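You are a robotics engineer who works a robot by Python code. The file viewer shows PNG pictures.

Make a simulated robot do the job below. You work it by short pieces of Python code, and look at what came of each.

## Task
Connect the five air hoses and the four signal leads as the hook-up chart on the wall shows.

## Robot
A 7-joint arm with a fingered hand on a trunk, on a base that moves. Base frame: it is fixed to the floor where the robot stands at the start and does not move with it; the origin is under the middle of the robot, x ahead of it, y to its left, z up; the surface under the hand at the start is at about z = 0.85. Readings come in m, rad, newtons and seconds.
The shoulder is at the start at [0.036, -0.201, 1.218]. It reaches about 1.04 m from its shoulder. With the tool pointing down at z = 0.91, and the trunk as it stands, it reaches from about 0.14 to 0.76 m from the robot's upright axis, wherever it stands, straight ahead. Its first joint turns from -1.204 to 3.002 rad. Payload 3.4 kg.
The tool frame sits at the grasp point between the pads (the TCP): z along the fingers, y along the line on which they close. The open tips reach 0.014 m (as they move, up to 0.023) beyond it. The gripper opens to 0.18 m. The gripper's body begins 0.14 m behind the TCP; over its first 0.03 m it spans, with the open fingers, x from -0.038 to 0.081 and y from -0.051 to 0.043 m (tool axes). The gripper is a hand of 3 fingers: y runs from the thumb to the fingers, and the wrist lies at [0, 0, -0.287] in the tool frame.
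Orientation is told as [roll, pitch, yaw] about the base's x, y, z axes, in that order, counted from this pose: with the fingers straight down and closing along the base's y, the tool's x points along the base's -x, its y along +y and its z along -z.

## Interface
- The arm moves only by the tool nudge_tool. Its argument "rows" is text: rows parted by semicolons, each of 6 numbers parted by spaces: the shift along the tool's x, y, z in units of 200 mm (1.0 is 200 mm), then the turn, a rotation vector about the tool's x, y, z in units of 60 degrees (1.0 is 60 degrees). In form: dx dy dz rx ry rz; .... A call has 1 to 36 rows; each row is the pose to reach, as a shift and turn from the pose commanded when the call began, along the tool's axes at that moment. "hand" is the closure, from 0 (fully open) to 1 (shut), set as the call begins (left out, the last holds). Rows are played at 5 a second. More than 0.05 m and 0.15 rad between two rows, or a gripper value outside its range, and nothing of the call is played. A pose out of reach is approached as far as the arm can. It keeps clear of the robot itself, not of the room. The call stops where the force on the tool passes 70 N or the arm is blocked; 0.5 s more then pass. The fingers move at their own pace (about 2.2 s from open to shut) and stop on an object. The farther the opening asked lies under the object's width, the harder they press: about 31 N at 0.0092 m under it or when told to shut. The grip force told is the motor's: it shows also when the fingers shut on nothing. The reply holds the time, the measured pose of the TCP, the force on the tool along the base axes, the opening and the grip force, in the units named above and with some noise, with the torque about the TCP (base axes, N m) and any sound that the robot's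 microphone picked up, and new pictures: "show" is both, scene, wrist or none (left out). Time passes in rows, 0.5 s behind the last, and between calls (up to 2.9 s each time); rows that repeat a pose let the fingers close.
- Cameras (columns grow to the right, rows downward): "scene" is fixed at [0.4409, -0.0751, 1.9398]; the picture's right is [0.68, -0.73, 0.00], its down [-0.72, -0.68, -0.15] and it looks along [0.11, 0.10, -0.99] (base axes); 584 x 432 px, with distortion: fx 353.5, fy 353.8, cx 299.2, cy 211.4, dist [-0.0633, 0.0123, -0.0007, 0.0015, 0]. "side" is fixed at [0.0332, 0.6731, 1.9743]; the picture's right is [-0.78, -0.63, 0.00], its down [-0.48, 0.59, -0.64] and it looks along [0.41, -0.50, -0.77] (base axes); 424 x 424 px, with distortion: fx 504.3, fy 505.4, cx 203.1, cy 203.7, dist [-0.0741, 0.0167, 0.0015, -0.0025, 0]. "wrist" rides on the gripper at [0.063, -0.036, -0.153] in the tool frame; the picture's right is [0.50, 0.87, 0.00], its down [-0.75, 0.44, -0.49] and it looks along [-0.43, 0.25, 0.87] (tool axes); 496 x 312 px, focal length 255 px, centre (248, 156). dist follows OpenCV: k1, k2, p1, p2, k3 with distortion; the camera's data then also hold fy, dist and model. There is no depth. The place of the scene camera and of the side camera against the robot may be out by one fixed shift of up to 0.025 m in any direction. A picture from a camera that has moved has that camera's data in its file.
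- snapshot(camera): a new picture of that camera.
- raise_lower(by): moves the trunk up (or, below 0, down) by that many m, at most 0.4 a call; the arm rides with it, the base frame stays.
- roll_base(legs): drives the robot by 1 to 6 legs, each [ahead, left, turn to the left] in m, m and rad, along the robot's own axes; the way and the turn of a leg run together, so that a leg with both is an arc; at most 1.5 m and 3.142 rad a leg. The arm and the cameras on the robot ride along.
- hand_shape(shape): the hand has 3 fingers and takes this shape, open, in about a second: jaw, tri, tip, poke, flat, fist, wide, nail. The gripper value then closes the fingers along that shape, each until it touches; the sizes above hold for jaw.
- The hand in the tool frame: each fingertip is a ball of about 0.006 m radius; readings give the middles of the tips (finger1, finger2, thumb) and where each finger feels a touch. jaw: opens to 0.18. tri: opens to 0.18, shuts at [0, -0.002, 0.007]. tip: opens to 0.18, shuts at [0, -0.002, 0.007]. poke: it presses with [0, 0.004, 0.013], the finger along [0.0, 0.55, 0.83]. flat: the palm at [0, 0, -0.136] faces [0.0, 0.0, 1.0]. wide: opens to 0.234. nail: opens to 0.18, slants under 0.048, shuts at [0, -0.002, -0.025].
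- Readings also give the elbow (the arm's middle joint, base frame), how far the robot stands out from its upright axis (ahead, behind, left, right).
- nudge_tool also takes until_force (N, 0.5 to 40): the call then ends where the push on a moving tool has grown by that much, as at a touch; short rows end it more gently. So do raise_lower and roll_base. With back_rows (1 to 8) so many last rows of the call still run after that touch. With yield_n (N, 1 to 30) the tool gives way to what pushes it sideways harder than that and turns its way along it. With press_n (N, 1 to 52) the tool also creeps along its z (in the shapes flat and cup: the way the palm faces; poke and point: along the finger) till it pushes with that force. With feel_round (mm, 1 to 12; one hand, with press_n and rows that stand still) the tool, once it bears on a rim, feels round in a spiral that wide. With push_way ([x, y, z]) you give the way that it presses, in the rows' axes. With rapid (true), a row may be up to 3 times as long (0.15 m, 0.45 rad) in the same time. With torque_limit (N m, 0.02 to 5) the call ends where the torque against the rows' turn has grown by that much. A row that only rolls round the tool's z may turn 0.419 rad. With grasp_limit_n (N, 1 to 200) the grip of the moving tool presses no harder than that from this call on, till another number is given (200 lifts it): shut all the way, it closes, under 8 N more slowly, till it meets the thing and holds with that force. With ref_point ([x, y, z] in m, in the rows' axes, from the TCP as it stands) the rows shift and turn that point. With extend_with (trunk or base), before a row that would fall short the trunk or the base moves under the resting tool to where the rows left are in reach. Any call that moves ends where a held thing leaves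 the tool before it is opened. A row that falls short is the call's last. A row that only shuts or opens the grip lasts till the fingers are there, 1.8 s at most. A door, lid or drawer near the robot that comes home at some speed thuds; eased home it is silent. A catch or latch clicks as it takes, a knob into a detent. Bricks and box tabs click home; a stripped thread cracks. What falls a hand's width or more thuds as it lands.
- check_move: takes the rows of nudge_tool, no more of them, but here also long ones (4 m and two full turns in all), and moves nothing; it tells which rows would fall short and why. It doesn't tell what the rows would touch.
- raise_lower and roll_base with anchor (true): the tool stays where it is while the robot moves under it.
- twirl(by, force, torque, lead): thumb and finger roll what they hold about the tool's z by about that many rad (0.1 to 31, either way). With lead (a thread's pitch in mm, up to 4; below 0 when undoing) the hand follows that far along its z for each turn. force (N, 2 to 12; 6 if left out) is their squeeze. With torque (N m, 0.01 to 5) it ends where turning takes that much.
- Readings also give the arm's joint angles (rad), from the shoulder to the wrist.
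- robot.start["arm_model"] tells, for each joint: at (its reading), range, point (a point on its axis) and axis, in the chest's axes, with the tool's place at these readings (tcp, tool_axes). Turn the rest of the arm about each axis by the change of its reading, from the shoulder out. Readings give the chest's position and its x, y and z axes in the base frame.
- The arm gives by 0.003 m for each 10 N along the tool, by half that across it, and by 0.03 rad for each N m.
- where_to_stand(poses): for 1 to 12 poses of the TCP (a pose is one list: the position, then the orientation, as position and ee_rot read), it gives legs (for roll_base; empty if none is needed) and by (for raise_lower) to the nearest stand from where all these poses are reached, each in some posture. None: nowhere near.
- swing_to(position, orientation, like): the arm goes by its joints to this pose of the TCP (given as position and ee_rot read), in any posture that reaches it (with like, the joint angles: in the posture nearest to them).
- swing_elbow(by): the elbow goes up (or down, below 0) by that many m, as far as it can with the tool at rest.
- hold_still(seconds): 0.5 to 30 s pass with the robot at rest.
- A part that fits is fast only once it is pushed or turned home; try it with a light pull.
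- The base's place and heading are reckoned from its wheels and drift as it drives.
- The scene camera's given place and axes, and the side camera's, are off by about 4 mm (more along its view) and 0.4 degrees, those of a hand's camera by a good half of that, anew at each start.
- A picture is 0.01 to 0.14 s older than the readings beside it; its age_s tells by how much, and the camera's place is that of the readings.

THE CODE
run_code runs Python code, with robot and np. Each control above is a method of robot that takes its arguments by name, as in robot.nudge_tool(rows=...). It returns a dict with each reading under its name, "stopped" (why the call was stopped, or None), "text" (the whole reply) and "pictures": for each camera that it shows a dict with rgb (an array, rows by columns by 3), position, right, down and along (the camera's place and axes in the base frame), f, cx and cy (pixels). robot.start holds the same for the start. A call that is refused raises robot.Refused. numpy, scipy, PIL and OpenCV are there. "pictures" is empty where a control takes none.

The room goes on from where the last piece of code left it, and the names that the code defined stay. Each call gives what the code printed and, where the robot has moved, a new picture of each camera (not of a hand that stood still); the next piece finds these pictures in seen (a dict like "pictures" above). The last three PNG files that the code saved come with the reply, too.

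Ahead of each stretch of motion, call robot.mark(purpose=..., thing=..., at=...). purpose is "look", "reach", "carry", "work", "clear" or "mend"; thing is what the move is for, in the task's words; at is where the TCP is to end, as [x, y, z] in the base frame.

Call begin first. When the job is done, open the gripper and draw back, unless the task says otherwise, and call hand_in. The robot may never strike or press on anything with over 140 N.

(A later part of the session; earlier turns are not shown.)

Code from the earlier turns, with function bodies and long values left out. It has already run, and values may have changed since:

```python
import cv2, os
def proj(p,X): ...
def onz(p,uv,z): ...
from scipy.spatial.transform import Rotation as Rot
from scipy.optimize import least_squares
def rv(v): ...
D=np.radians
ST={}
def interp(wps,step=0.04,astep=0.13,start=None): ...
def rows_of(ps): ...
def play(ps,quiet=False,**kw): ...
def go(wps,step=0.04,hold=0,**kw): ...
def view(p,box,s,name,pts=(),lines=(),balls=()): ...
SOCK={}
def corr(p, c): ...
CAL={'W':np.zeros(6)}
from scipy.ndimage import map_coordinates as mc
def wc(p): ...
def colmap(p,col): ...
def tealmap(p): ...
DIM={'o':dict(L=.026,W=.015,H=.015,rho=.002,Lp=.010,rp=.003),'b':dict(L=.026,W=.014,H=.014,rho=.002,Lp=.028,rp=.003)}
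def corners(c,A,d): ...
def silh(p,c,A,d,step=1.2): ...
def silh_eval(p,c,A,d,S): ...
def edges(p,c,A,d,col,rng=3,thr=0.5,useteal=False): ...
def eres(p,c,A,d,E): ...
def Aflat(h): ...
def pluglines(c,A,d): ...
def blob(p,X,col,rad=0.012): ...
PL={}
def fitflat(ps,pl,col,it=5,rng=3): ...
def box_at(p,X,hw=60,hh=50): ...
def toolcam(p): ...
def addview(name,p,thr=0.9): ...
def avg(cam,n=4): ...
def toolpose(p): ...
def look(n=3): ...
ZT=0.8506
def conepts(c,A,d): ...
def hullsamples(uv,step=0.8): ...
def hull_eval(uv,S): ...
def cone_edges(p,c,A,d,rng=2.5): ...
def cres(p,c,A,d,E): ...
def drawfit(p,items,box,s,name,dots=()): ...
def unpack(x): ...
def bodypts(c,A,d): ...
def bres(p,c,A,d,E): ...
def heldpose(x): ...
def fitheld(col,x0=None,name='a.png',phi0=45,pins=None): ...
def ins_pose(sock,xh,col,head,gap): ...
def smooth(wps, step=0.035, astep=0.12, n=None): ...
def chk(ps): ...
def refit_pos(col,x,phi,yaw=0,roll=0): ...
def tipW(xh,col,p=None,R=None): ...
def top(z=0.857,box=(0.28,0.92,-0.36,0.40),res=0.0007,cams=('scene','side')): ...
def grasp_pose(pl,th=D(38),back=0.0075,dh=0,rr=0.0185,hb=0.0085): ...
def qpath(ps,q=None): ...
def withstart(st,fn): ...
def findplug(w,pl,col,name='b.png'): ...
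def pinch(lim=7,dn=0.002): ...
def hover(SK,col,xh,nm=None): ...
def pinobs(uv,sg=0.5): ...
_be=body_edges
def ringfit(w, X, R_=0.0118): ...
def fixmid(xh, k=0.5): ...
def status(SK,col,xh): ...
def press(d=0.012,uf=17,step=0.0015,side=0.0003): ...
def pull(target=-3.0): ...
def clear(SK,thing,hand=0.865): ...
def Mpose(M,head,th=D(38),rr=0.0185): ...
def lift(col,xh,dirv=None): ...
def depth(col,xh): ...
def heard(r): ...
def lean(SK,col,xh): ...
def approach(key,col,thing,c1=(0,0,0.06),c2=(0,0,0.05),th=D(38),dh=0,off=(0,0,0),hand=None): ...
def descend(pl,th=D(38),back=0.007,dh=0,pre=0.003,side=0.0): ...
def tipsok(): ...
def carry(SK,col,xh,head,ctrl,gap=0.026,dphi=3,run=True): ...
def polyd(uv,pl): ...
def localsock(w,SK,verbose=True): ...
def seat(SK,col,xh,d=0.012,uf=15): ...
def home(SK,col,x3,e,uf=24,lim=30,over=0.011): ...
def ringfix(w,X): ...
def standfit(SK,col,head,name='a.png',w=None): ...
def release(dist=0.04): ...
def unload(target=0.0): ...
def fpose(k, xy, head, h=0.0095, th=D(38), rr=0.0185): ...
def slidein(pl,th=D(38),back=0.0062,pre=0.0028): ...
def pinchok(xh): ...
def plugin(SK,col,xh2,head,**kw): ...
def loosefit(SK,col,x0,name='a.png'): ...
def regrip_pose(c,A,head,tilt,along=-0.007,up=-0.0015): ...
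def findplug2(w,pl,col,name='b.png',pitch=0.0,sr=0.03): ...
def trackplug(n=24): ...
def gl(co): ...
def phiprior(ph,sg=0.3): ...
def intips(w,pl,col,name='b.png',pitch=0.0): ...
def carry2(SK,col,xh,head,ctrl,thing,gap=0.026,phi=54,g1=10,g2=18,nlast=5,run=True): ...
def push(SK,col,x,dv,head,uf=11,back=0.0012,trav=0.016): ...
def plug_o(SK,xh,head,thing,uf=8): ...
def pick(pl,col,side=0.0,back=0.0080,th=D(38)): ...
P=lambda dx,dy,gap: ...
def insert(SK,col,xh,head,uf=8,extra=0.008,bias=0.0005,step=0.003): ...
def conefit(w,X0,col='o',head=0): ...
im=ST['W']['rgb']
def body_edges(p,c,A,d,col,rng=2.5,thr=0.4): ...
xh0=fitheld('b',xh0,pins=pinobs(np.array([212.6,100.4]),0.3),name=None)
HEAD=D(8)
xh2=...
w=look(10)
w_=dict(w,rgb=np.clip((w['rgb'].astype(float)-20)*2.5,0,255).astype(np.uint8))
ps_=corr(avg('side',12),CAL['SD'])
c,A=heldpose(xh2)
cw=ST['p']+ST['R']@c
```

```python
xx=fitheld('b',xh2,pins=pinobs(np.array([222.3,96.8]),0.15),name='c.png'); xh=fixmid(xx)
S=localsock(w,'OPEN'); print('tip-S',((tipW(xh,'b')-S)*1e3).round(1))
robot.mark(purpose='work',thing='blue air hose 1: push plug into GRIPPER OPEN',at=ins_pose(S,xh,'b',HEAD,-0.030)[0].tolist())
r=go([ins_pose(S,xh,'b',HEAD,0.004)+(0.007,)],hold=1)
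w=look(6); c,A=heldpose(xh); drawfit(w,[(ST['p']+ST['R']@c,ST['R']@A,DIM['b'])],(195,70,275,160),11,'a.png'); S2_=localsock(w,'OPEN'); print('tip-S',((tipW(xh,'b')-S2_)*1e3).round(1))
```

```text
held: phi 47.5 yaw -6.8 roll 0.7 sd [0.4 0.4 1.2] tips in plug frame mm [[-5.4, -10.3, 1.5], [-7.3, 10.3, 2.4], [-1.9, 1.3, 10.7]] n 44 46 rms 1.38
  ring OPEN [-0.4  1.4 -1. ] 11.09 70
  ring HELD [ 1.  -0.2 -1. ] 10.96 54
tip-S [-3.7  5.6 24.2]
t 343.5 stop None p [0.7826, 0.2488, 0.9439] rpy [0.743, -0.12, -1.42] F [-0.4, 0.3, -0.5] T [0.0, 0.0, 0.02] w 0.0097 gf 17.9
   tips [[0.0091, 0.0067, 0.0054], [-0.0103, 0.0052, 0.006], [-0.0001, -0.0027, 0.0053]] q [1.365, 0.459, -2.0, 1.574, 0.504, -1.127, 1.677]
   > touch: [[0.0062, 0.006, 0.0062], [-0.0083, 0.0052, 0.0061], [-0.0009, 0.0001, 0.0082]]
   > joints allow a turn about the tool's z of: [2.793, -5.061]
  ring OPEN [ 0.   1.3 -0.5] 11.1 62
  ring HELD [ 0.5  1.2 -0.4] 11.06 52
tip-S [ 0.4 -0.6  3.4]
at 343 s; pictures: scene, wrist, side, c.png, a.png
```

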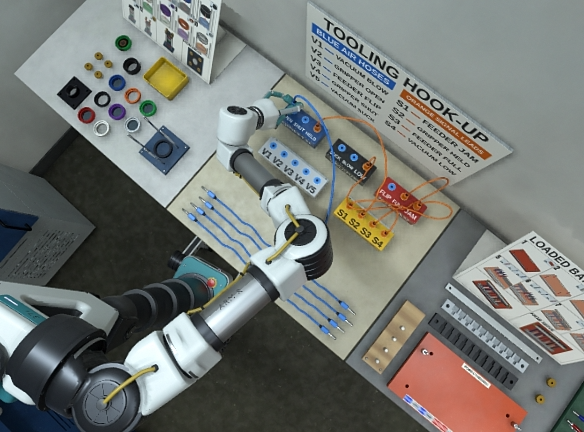

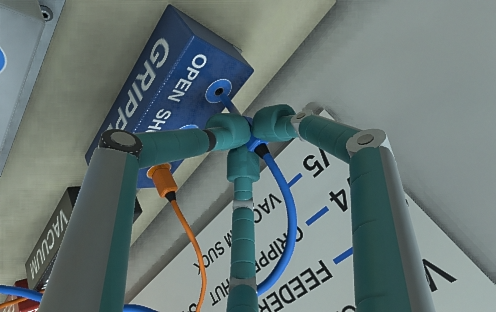

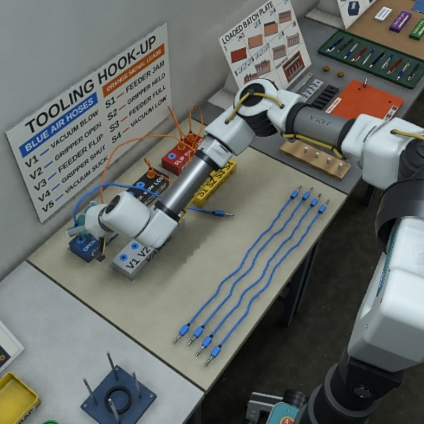

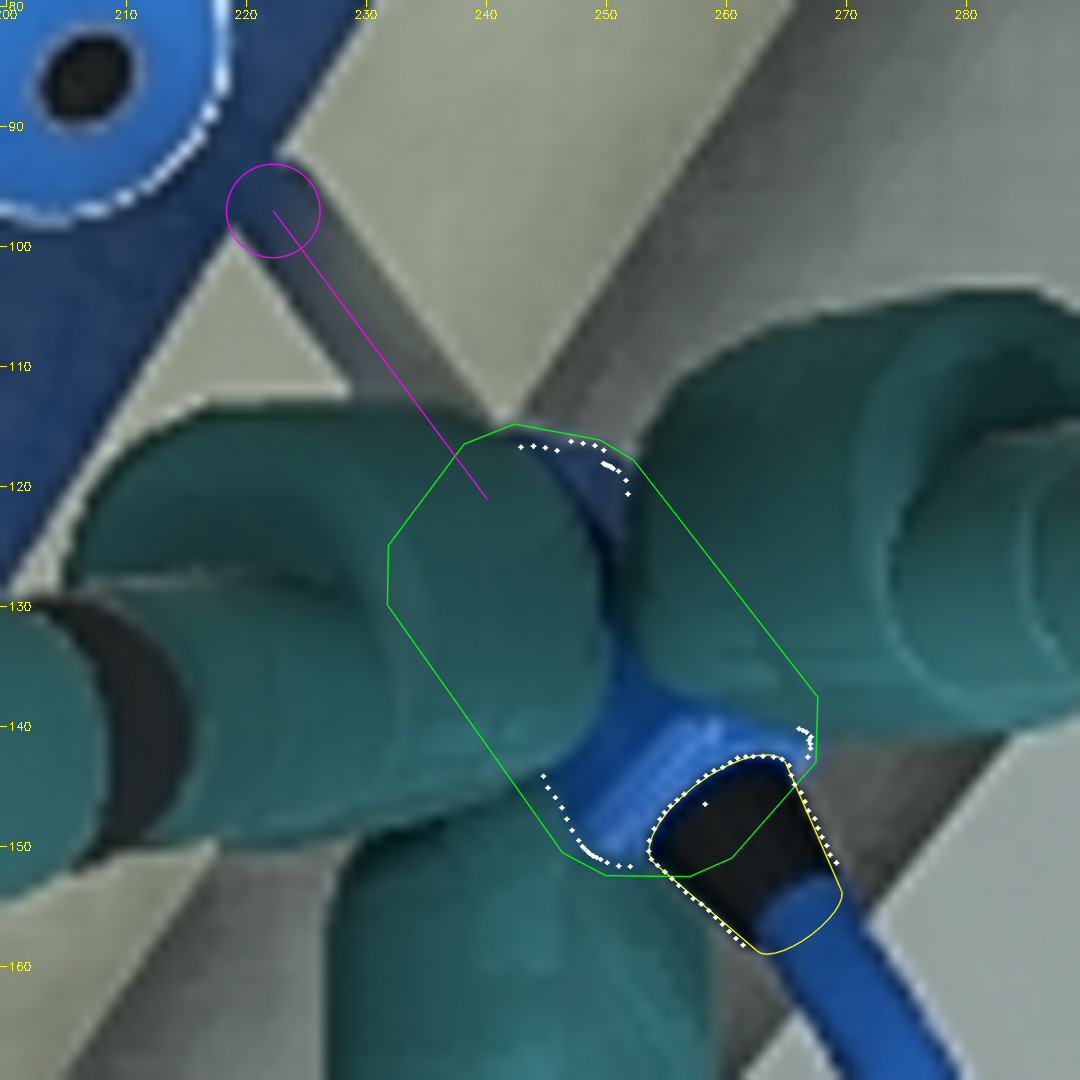

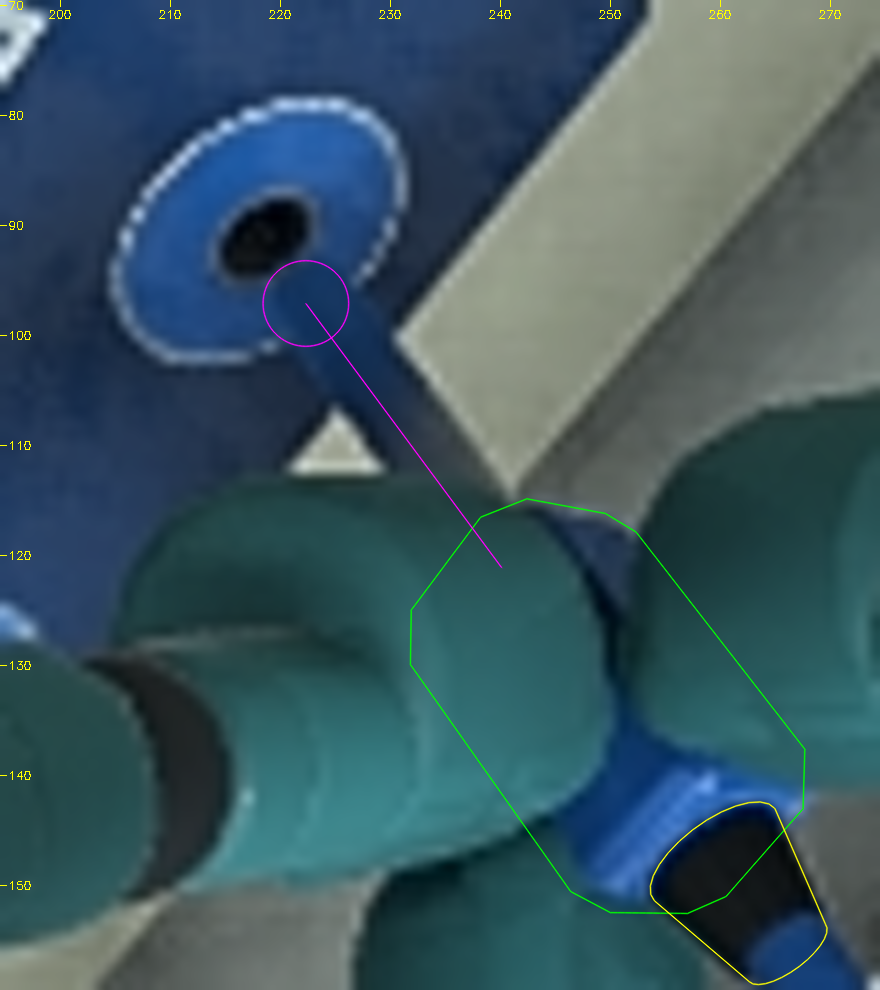

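```python
S=S2_
r=go([ins_pose(S,xh,'b',HEAD,-0.008)+(0.003,),ins_pose(S,xh,'b',HEAD,-0.036)+(0.004,)],until_force=7)
x,dv=lean('OPEN','b',xh)
```

```text
t 345.6 stop stopped in row 8: the force on the tool changed by as much as was asked; the commanded pose now lies on the row's line, as far along as the tool got p [0.7807, 0.2502, 0.9245] rpy [0.738, -0.119, -1.419] F [-0.9, 1.2, -5.0] T [0.03, 0.09, 0.03] w 0.0098 gf 18.1
   tips [[0.0096, 0.0063, 0.0059], [-0.0106, 0.004, 0.006], [-0.0001, -0.0027, 0.0053]] q [1.347, 0.447, -2.018, 1.548, 0.49, -1.107, 1.696]
   > touch: [[0.0062, 0.0056, 0.006], [-0.0074, 0.0052, 0.0053], [-0.0006, -0.0004, 0.0093]]
   > joints allow a turn about the tool's z of: [2.793, -5.061]
   > stopped in row 8: the force on the tool changed by as much as was asked; the commanded pose now lies on the row's line, as far along as the tool got
  ring OPEN [-0.3  0.7 -0.1] 11.1 42
  ring HELD [ 0.   0.9 -0.2] 11.13 51
held: phi 49.6 yaw -5.6 roll -0.1 sd [2.3 0.5 0.8] tips in plug frame mm [[-7.1, -10.1, 3.1], [-7.5, 10.2, 4.8], [-2.7, 0.1, 10.3]] n 42 46 rms 1.17
rear-S [-0.4  0.  40.8] axis [ 0.036 -0.018 -0.999] tip-S [  1.6  -1.  -15.1]
at 346 s; pictures: scene, wrist, side, a.png
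```

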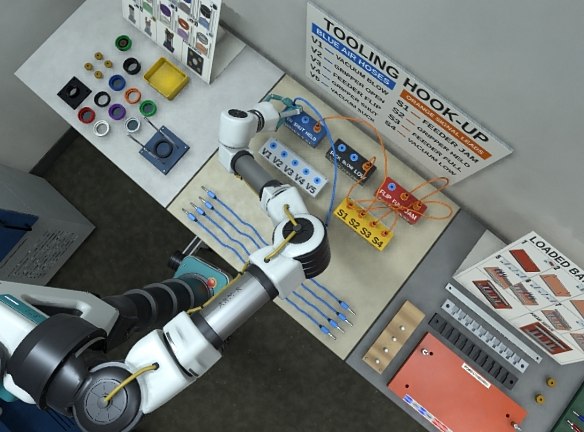

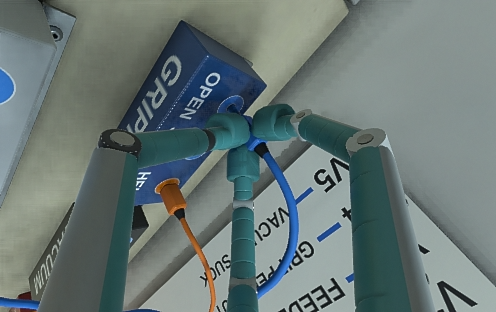

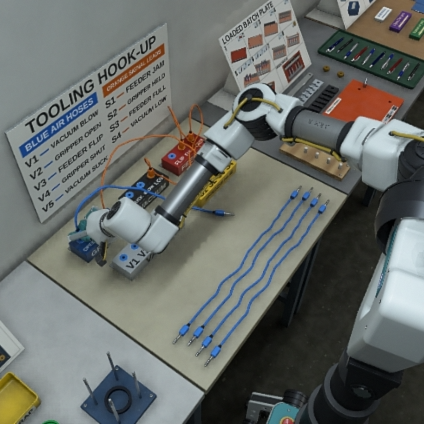

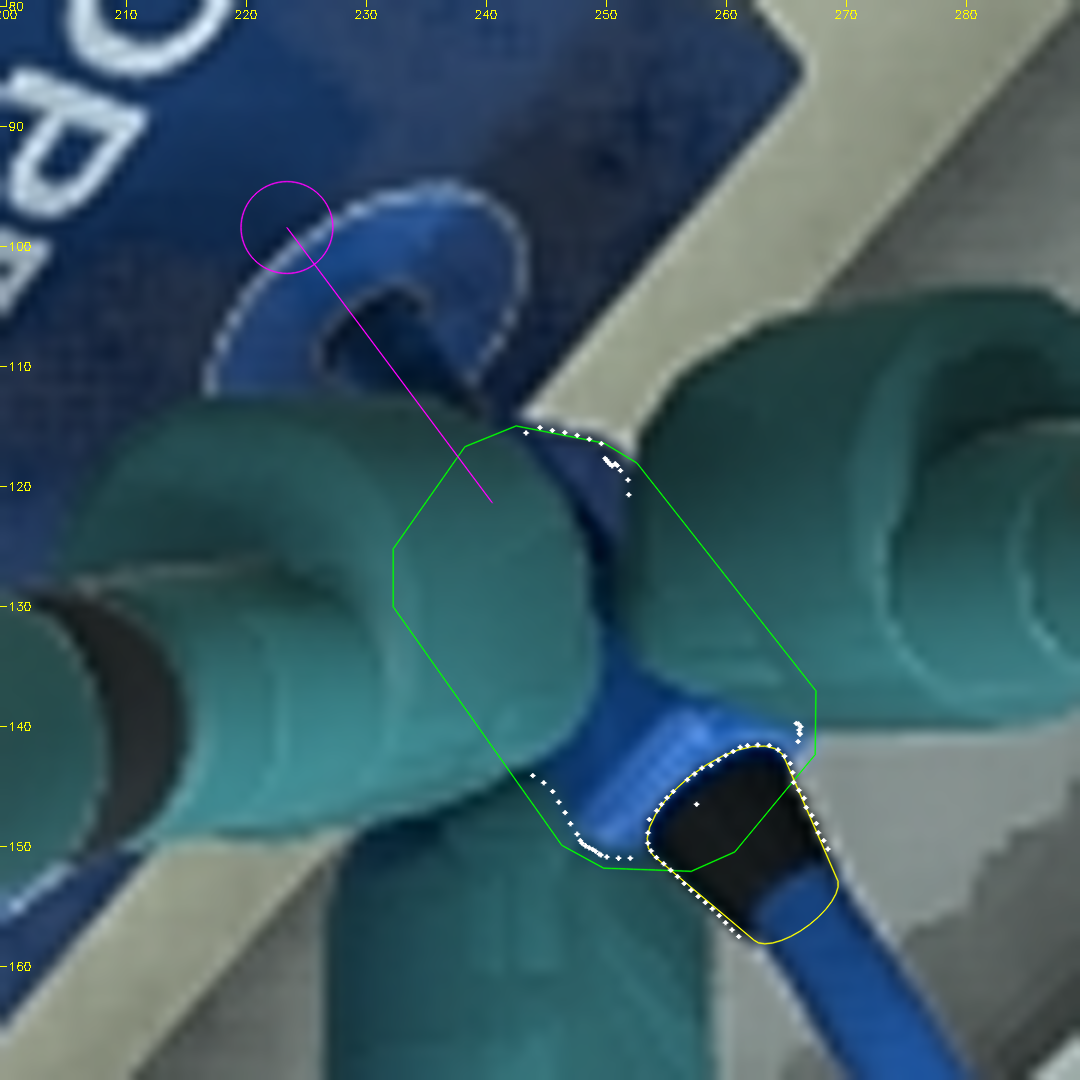

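```python
hd=np.array([np.cos(HEAD),np.sin(HEAD),0]); p0,Rr=ST['cp'].copy(),ST['cR'].copy(); F0=np.mean([robot.snapshot(camera='wrist').get('force',ST['r']['force'])[2] for k in range(1)]); print(F0)
r=go([(p0-hd*0.0008-[0,0,0.008],Rr,0.003),(p0-hd*0.0012-[0,0,0.027],Rr,0.003)],until_force=13-min(F0,0))
x,dv=lean('OPEN','b',x)
```

```text
-5.0
t 348.1 stop None p [0.7794, 0.251, 0.9078] rpy [0.747, -0.118, -1.42] F [-2.6, -0.5, 10.4] T [0.01, -0.08, -0.03] w 0.0107 gf 18.0
   tips [[0.009, 0.0088, 0.0061], [-0.0116, 0.0057, 0.0056], [0.0001, -0.0018, 0.0038]] q [1.307, 0.433, -2.012, 1.504, 0.454, -1.086, 1.707]
   > touch: [[0.0059, 0.0077, 0.0061], [-0.0076, 0.006, 0.0062], [-0.0016, 0.0008, 0.0081]]
   > joints allow a turn about the tool's z of: [2.793, -5.061]
   > heard: snap
  ring HELD [-0.3  2.  -0.2] 11.06 48
held: phi 50.1 yaw -2.2 roll -0.2 sd [1.1 1.1 0.9] tips in plug frame mm [[-5.8, -10.3, 1.2], [-5.0, 10.3, 4.0], [-1.1, -1.3, 10.9]] n 41 46 rms 0.62
rear-S [-2.3  0.3 27.6] axis [ 0.061 -0.072 -0.996] tip-S [  1.1  -3.7 -28.2]
at 348 s; pictures: scene, wrist, side, a.png
```

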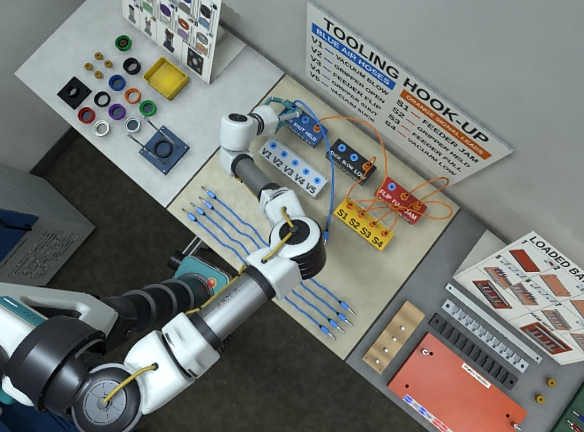

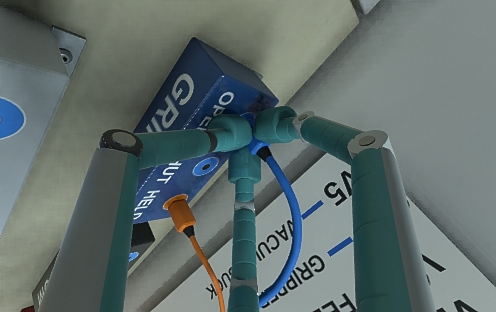

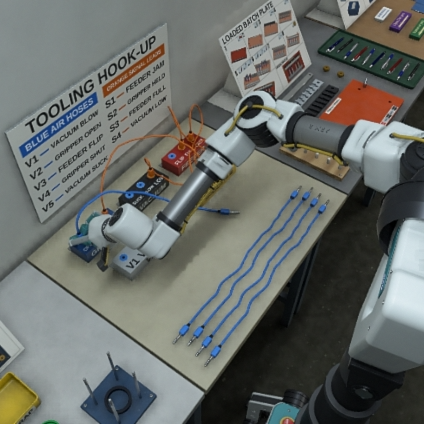

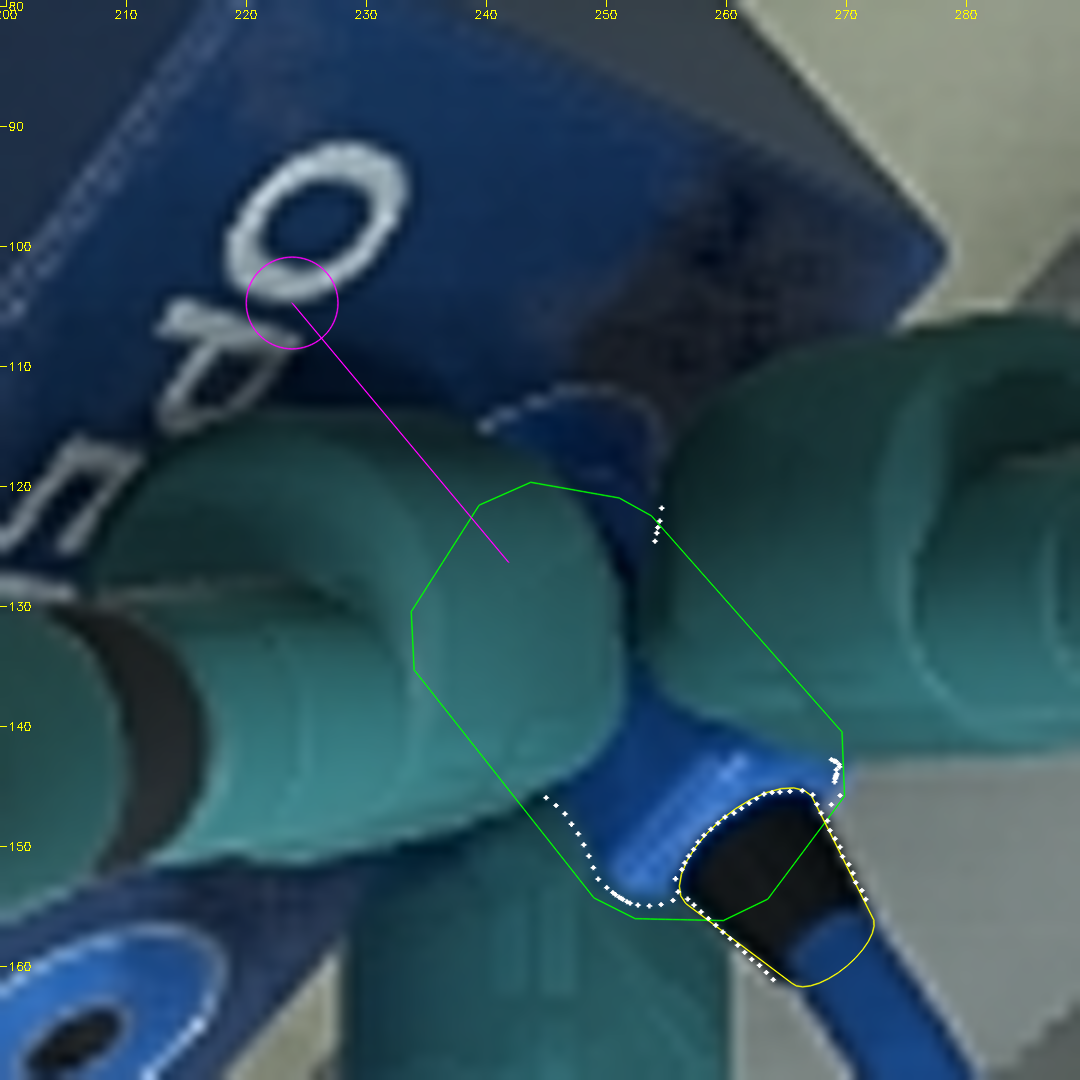

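```python
clear('OPEN','blue air hose 1'); standfit('OPEN','b',HEAD); top()
```

```text
release None [-0.6, -1.1, 0.0] 0.0244 []
  own ring shift [-0.1 -0.2  0. ] 81
OPEN gap mm -0.0 [-3.3 -0.   0. ]
at 350 s; pictures: scene, wrist, side, a.png, t1.png, t2.png
```

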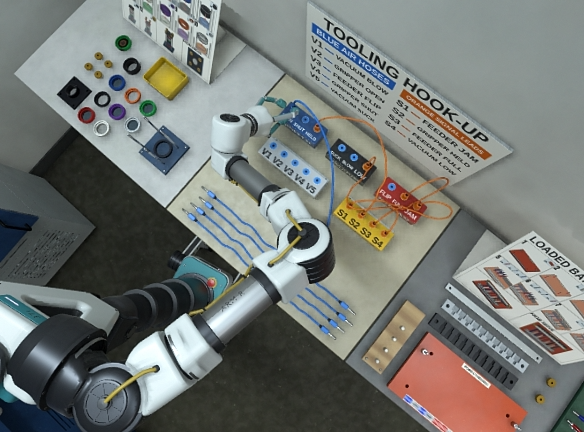

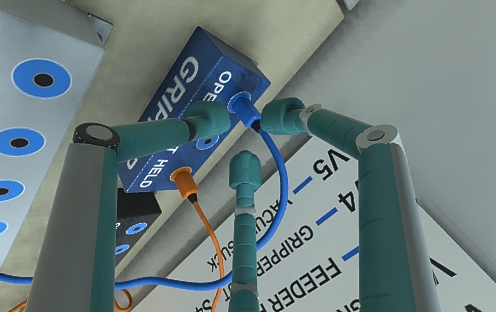

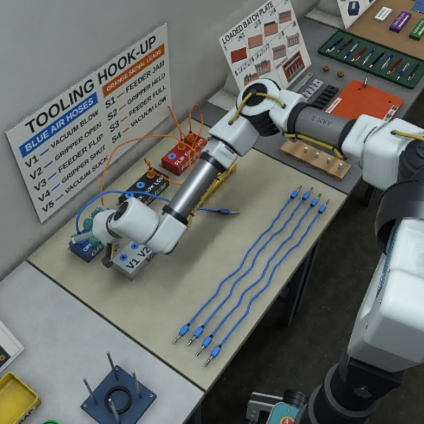

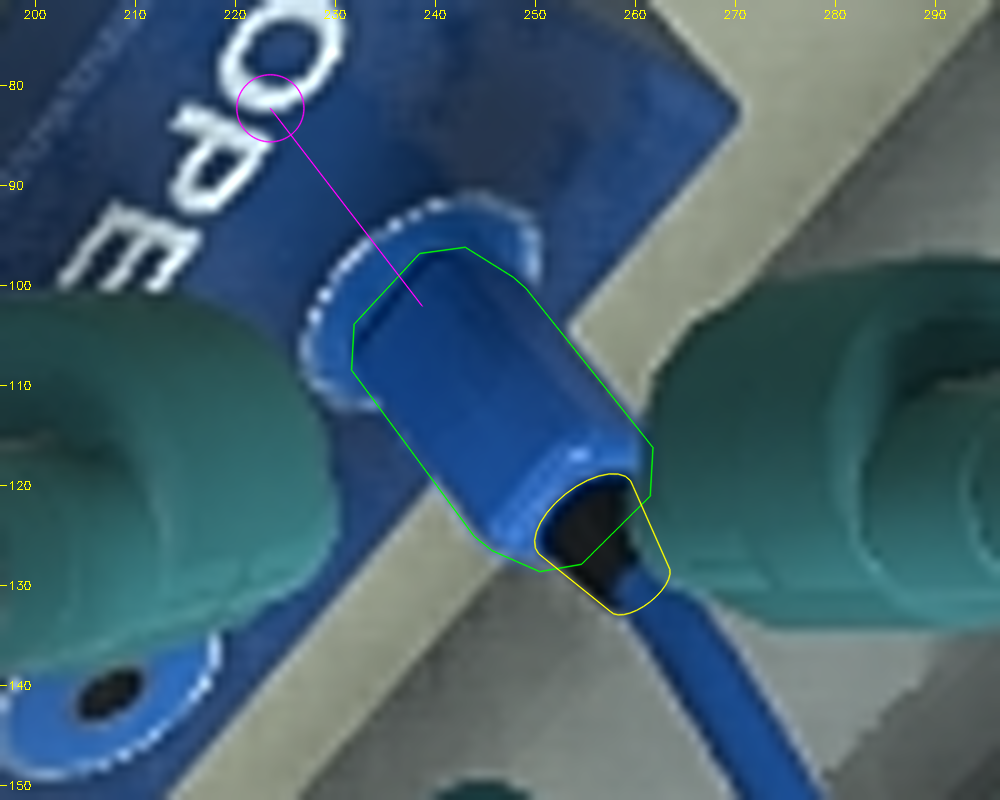

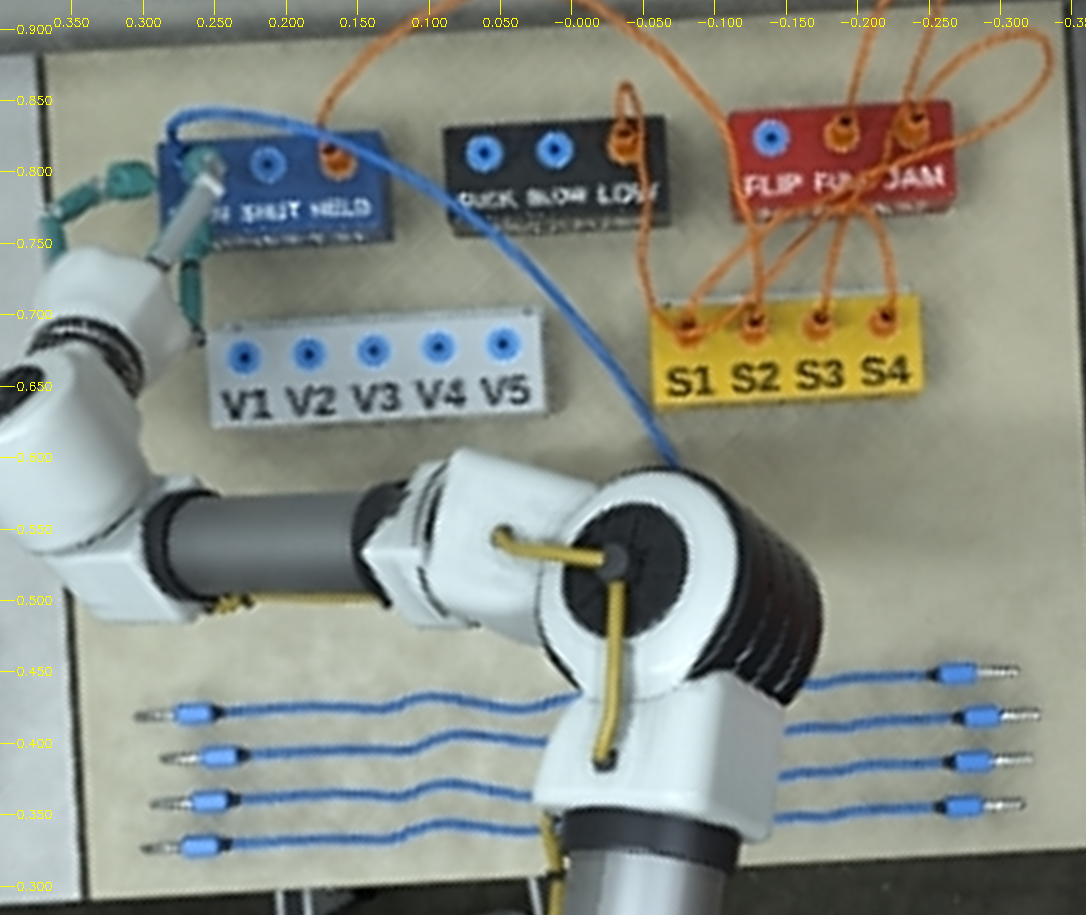

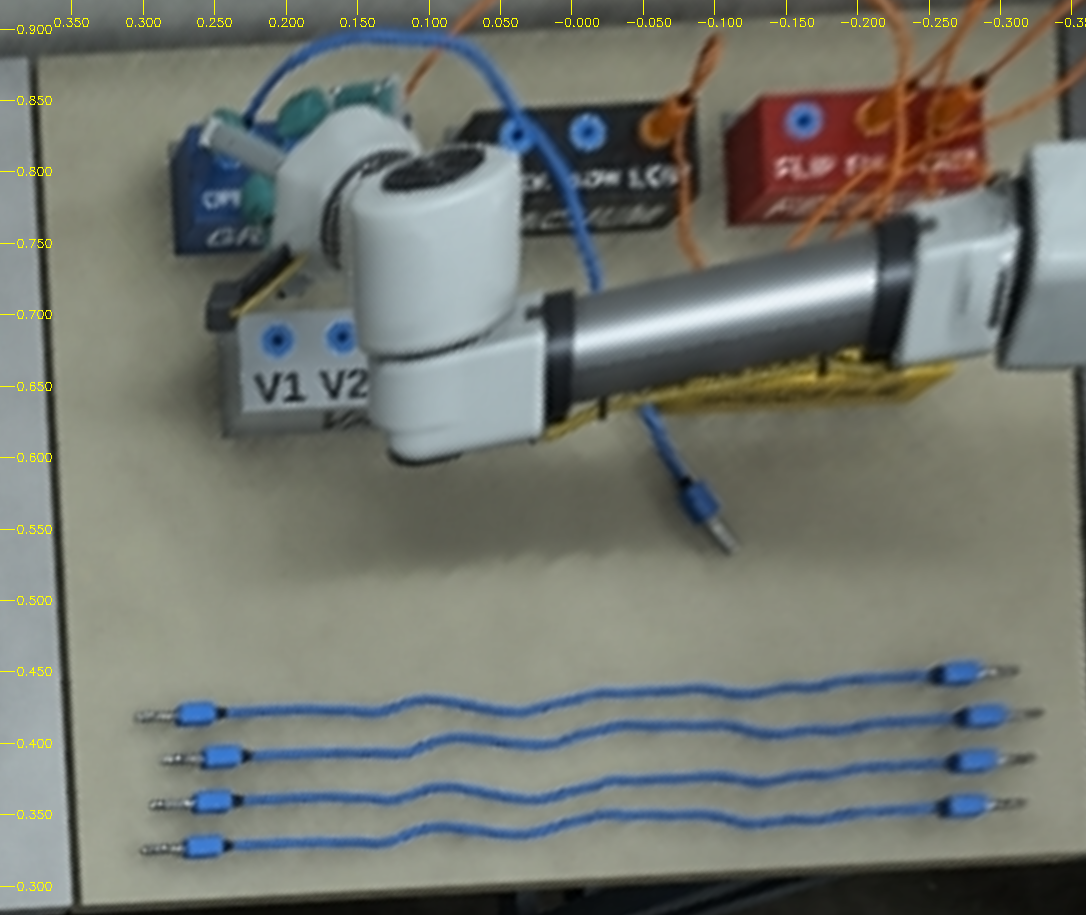

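```python
PL['b1R']=fitflat([ST['side']],[0.570,-0.088,D(-146)],'b'); ps_=ST['side']; X=np.r_[PL['b1R'][:2],ZT+0.007]
view(ps_,box_at(ps_,X,25,20),18,'s.png')
gp,gR=grasp_pose([0.570,-0.088,D(-140)],D(30),0.008); hv=gp-gR[:,2]*0.04+[-0.005,0,0.012]
robot.mark(purpose='reach',thing='blue air hose 1: second plug',at=gp.tolist())
v=Rot.from_matrix(ST['cR'].T@gR).as_rotvec()
ps=smooth([(ST['cp']+[-0.16,0,0.07],ST['cR']@rv(v*0.2)),(hv+[-0.07,0.03,0.12],ST['cR']@rv(v*0.9)),(hv,gR)])
t=robot.check_move(rows=rows_of(ps))['text']; print(t,qpath(ps)[-1][0].round(2))
if t.startswith('every row'):
    r=play(ps+[ps[-1]]); w=look(6); view(w,(150,40,350,220),5,'w.png')
```

```text
fit [ 0.5688 -0.0874 -2.5266] deg -144.8 n 16 rms 0.26
every row is in reach
fingertips at the last pose, as now bent (base frame): [[0.579, -0.056, 0.905], [0.599, -0.081, 0.905], [0.571, -0.084, 0.918]] [ 1.48  0.79 -1.97  1.51  1.68 -1.6   0.27]
t 353.4 stop None p [0.5836, -0.0718, 0.9164] rpy [-0.527, 0.004, -0.872] F [0.2, 0.4, 0.2] T [-0.02, -0.03, 0.01] w 0.0244 gf 0.1
   tips [[0.0157, 0.0093, 0.0063], [-0.016, 0.0085, 0.0073], [0.0003, -0.0172, 0.0072]] q [1.51, 0.778, -2.011, 1.531, 1.7, -1.587, 0.286]
   > joints allow a turn about the tool's z of: [2.793, -3.142]
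at 353 s; pictures: scene, wrist, side, s.png, w.png
```

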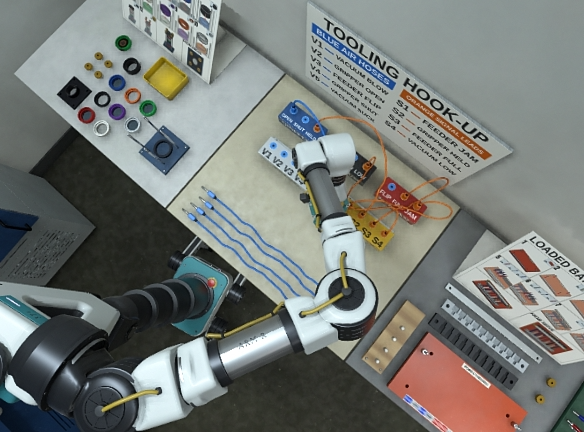

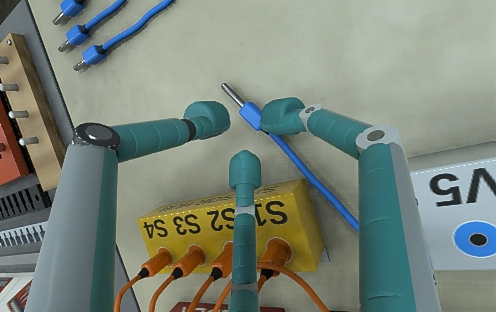

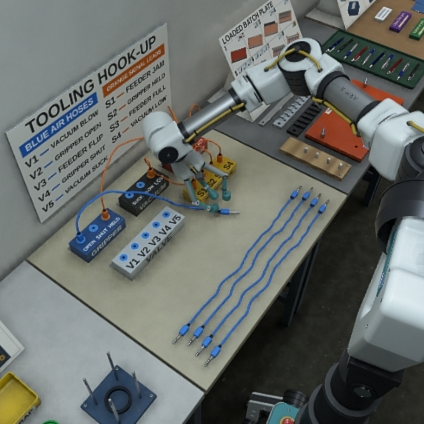

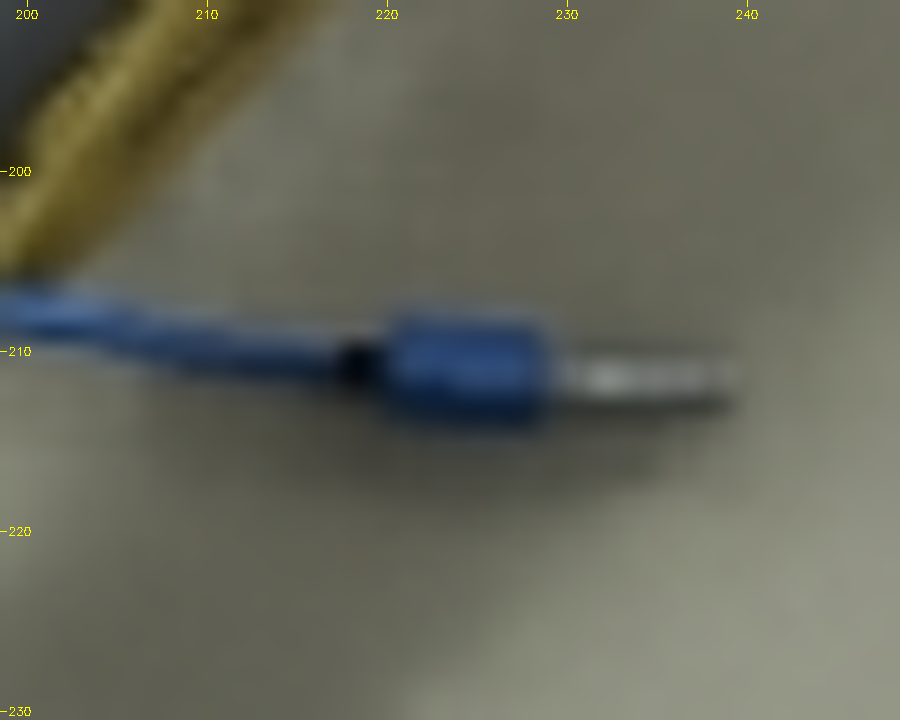

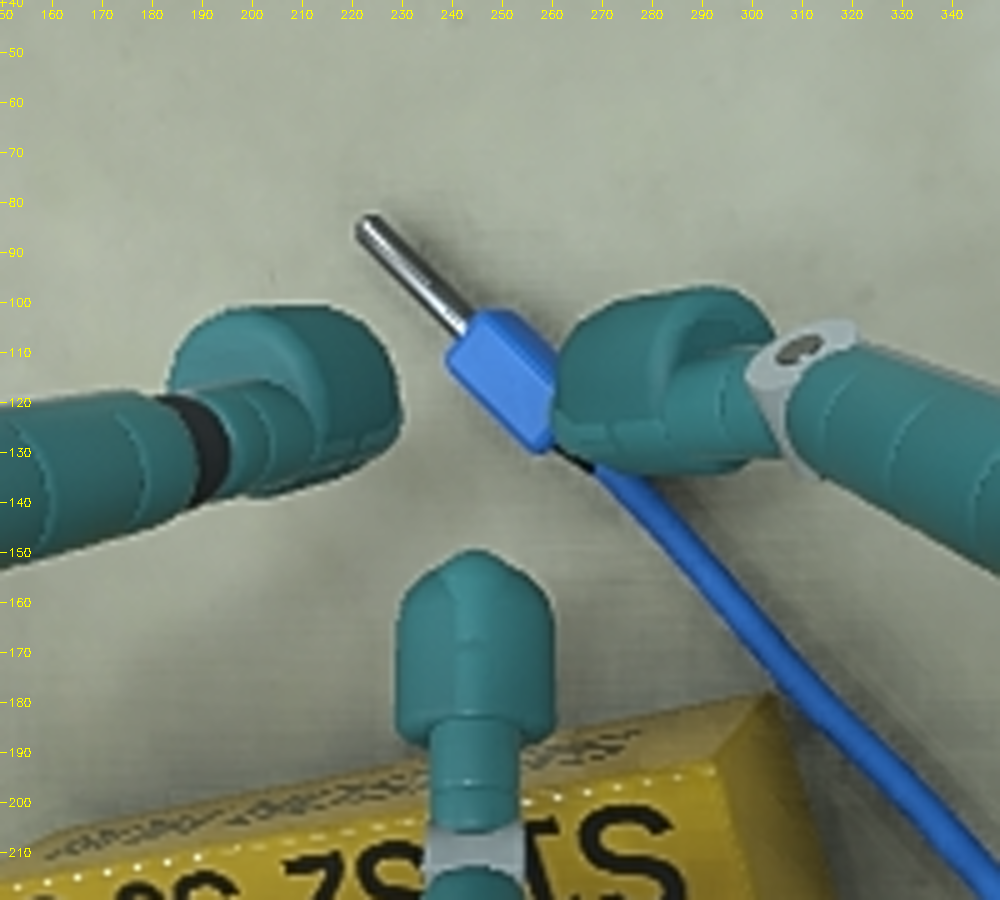

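```python
def findplug3(w,pl,col,tip=None,name='b.png',pitch=0.0,sr=0.03,extra=None):
    d=DIM[col]; x=np.r_[pl[:3],pitch,0.0]
    def pose(x):
        A=Aflat(x[2])@rv([0,x[3],0])@rv([x[4],0,0]); h=max(d['rho']+np.abs(A[2])@(np.array([d['L'],d['W'],d['H']])/2-d['rho']),-A[2,0]*(d['L']/2+d['Lp']-d['rp'])+d['rp'])
        return np.r_[x[:2],ZT+h],A
    tp=lambda y:(proj(w,pose(y)[0]+pose(y)[1][:,0]*(d['L']/2+d['Lp']-d['rp']))-tip)*3 if tip is not None else []
    for k in range(7):
        rg=5 if k<2 else 3 if k<4 else 2; c,A=pose(x); E=(body_edges(w,c,A,d,col,rng=rg),cone_edges(w,c,A,d,rng=rg)); x0=x.copy()
        s=least_squares(lambda y:np.r_[bres(w,*pose(y),d,E[0]),0.7*cres(w,*pose(y),d,E[1]),(y-x0)[:3]*[10,10,.1],y[3]/0.3,y[4]/sr,tp(y)],x+[0,0,0,1e-3,0],x_scale=[.001,.001,.05,.05,.05],loss='soft_l1',f_scale=0.4); x=s.x
    c,A=pose(x); print('plug',c.round(4),'deg',np.degrees(x[2:]).round(1),'n',len(s.fun),'rms',np.std(s.fun).round(2))
    if name: drawfit(w,[(c,A,d)],box_at(w,c,50,45),10,name)
    return x,c,A
x,c,A=findplug3(w,PL['b1R'],'b',tip=np.array([224.0,85.6]),sr=0.1)
print('corner',onz(w,(292.5,193.5),0.8905).round(4),onz(w,(200,207.5),0.8905).round(4))
BL={'Y':(np.array([0.6825,-0.1478]),0.094),'V':(np.array([0.6676,0.1314]),0.111)}
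def clr(p,R,which='Y',r0=0.0185):
    # least distance of the finger links (radius 6 mm) to the block
    u=np.array([np.cos(D(3.05)),np.sin(D(3.05))]); v=np.array([-u[1],u[0]]); c0,hl=BL[which]; out=[]
    for ang in (30,150,270):
        e=np.array([np.cos(D(ang)),np.sin(D(ang)),0]); J=[e*r0+[0,0,0.007],e*(r0+0.0265)+[0,0,-0.020],e*(r0*0.6+0.05)+[0,0,-0.068]]
        Pp=np.array([p+R@(a+(b-a)*t) for a,b in zip(J,J[1:]) for t in np.linspace(0,1,15)]); q=Pp[:,:2]-c0
        dx=np.maximum(np.maximum(-0.0495-q@u,q@u-0.02),0); dy=np.maximum(np.abs(q@v)-hl,0); dz=np.maximum(Pp[:,2]-0.8905,0)
        out.append(np.sqrt(dx**2+dy**2+dz**2).min()-0.006)
    return round(min(out)*1e3,1)
for th in (20,26,32,38):
    print(th,[(dh,clr(*grasp_pose(np.r_[c[:2],x[2]],D(th),0.008,D(dh)))) for dh in (0,15,30,45)],[(dx,clr(*grasp_pose(np.r_[c[0]-dx,c[1],x[2]],D(th),0.008))) for dx in (0.01,0.02,0.03)])
```

```text
plug [ 0.5672 -0.0879  0.8579] deg [-147.3    0.     4.2] n 105 rms 0.25
corner [ 0.6319 -0.0582  0.8905] [ 0.6352 -0.1483  0.8905]
20 [(0, np.float64(0.9)), (15, np.float64(-2.5)), (30, np.float64(-3.0)), (45, np.float64(-0.1))] [(0.01, np.float64(9.2)), (0.02, np.float64(17.6)), (0.03, np.float64(25.9))]
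26 [(0, np.float64(-3.6)), (15, np.float64(-5.2)), (30, np.float64(-5.1)), (45, np.float64(-2.5))] [(0.01, np.float64(4.2)), (0.02, np.float64(12.1)), (0.03, np.float64(19.8))]
32 [(0, np.float64(-6.0)), (15, np.float64(-6.0)), (30, np.float64(-6.0)), (45, np.float64(-2.5))] [(0.01, np.float64(-1.0)), (0.02, np.float64(6.2)), (0.03, np.float64(13.4))]
38 [(0, np.float64(-6.0)), (15, np.float64(-6.0)), (30, np.float64(-6.0)), (45, np.float64(-1.5))] [(0.01, np.float64(-5.5)), (0.02, np.float64(0.1)), (0.03, np.float64(6.6))]
at 353 s; pictures: b.png
```

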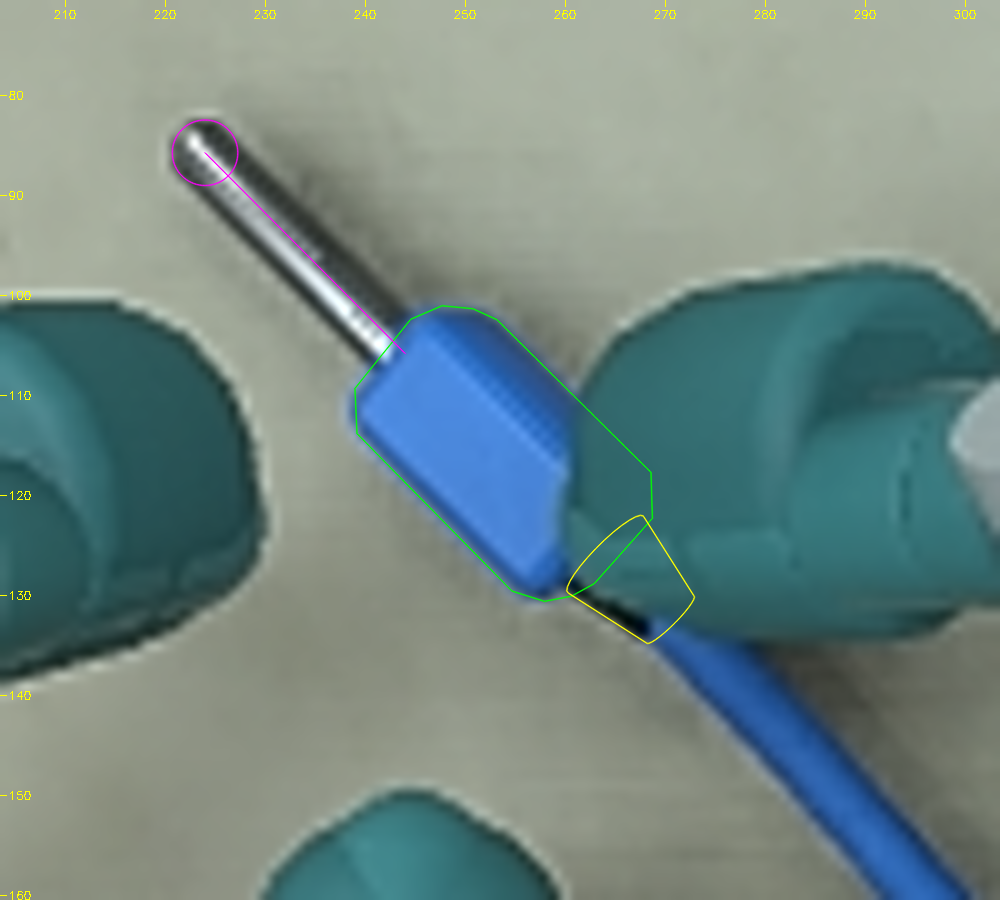

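```python
h=x[2]; a=np.array([np.cos(h),np.sin(h)]); lf=np.array([-a[1],a[0]]); f0=c[:2]-a*0.006+lf*0.0158
A_=fpose(1,f0,h,h=0.0105,th=D(23)); B_=fpose(1,f0-lf*0.022-a*0.003,h,h=0.0102,th=D(30)); C_=fpose(1,f0-lf*0.048-a*0.003,h-D(3),h=0.0100,th=D(37))
ps=interp([(A_[0]+[-0.004,0,0.018],A_[1],0.012),A_+(0.006,),B_+(0.006,),C_+(0.007,)])
print([(clr(p,R),clr(p,R,'V')) for p,R in ps]); t=robot.check_move(rows=rows_of(ps))['text']; print(t)
if t.startswith('every row') and min(clr(p,R) for p,R in ps)>1:
    r=play(ps+[ps[-1]]); w=look(4); view(w,(170,60,330,200),6,'w.png')
```

```text
[(np.float64(19.6), np.float64(61.2)), (np.float64(17.0), np.float64(62.4)), (np.float64(15.7), np.float64(63.9)), (np.float64(16.9), np.float64(65.9)), (np.float64(13.5), np.float64(62.8)), (np.float64(10.1), np.float64(59.6)), (np.float64(6.6), np.float64(56.5)), (np.float64(3.2), np.float64(53.4)), (np.float64(3.5), np.float64(50.1)), (np.float64(3.6), np.float64(47.4)), (np.float64(3.7), np.float64(45.3)), (np.float64(3.7), np.float64(44.0)), (np.float64(4.4), np.float64(43.5)), (np.float64(5.0), np.float64(43.2)), (np.float64(5.6), np.float64(43.1)), (np.float64(6.0), np.float64(43.1))]
every row is in reach
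fingertips at the last pose, as now bent (base frame): [[0.543, -0.028, 0.858], [0.559, -0.056, 0.858], [0.533, -0.053, 0.875]]
t 357.2 stop None p [0.5476, -0.0427, 0.8688] rpy [-0.642, -0.002, -1.056] F [-0.5, -0.8, 0.0] T [-0.01, -0.01, -0.02] w 0.0244 gf 0.1
   tips [[0.0157, 0.0093, 0.0063], [-0.016, 0.0085, 0.0073], [0.0003, -0.0172, 0.0072]] q [1.401, 0.661, -2.016, 1.374, 1.815, -1.59, 0.415]
   > joints allow a turn about the tool's z of: [2.618, -3.316]
at 357 s; pictures: scene, wrist, side, w.png
```

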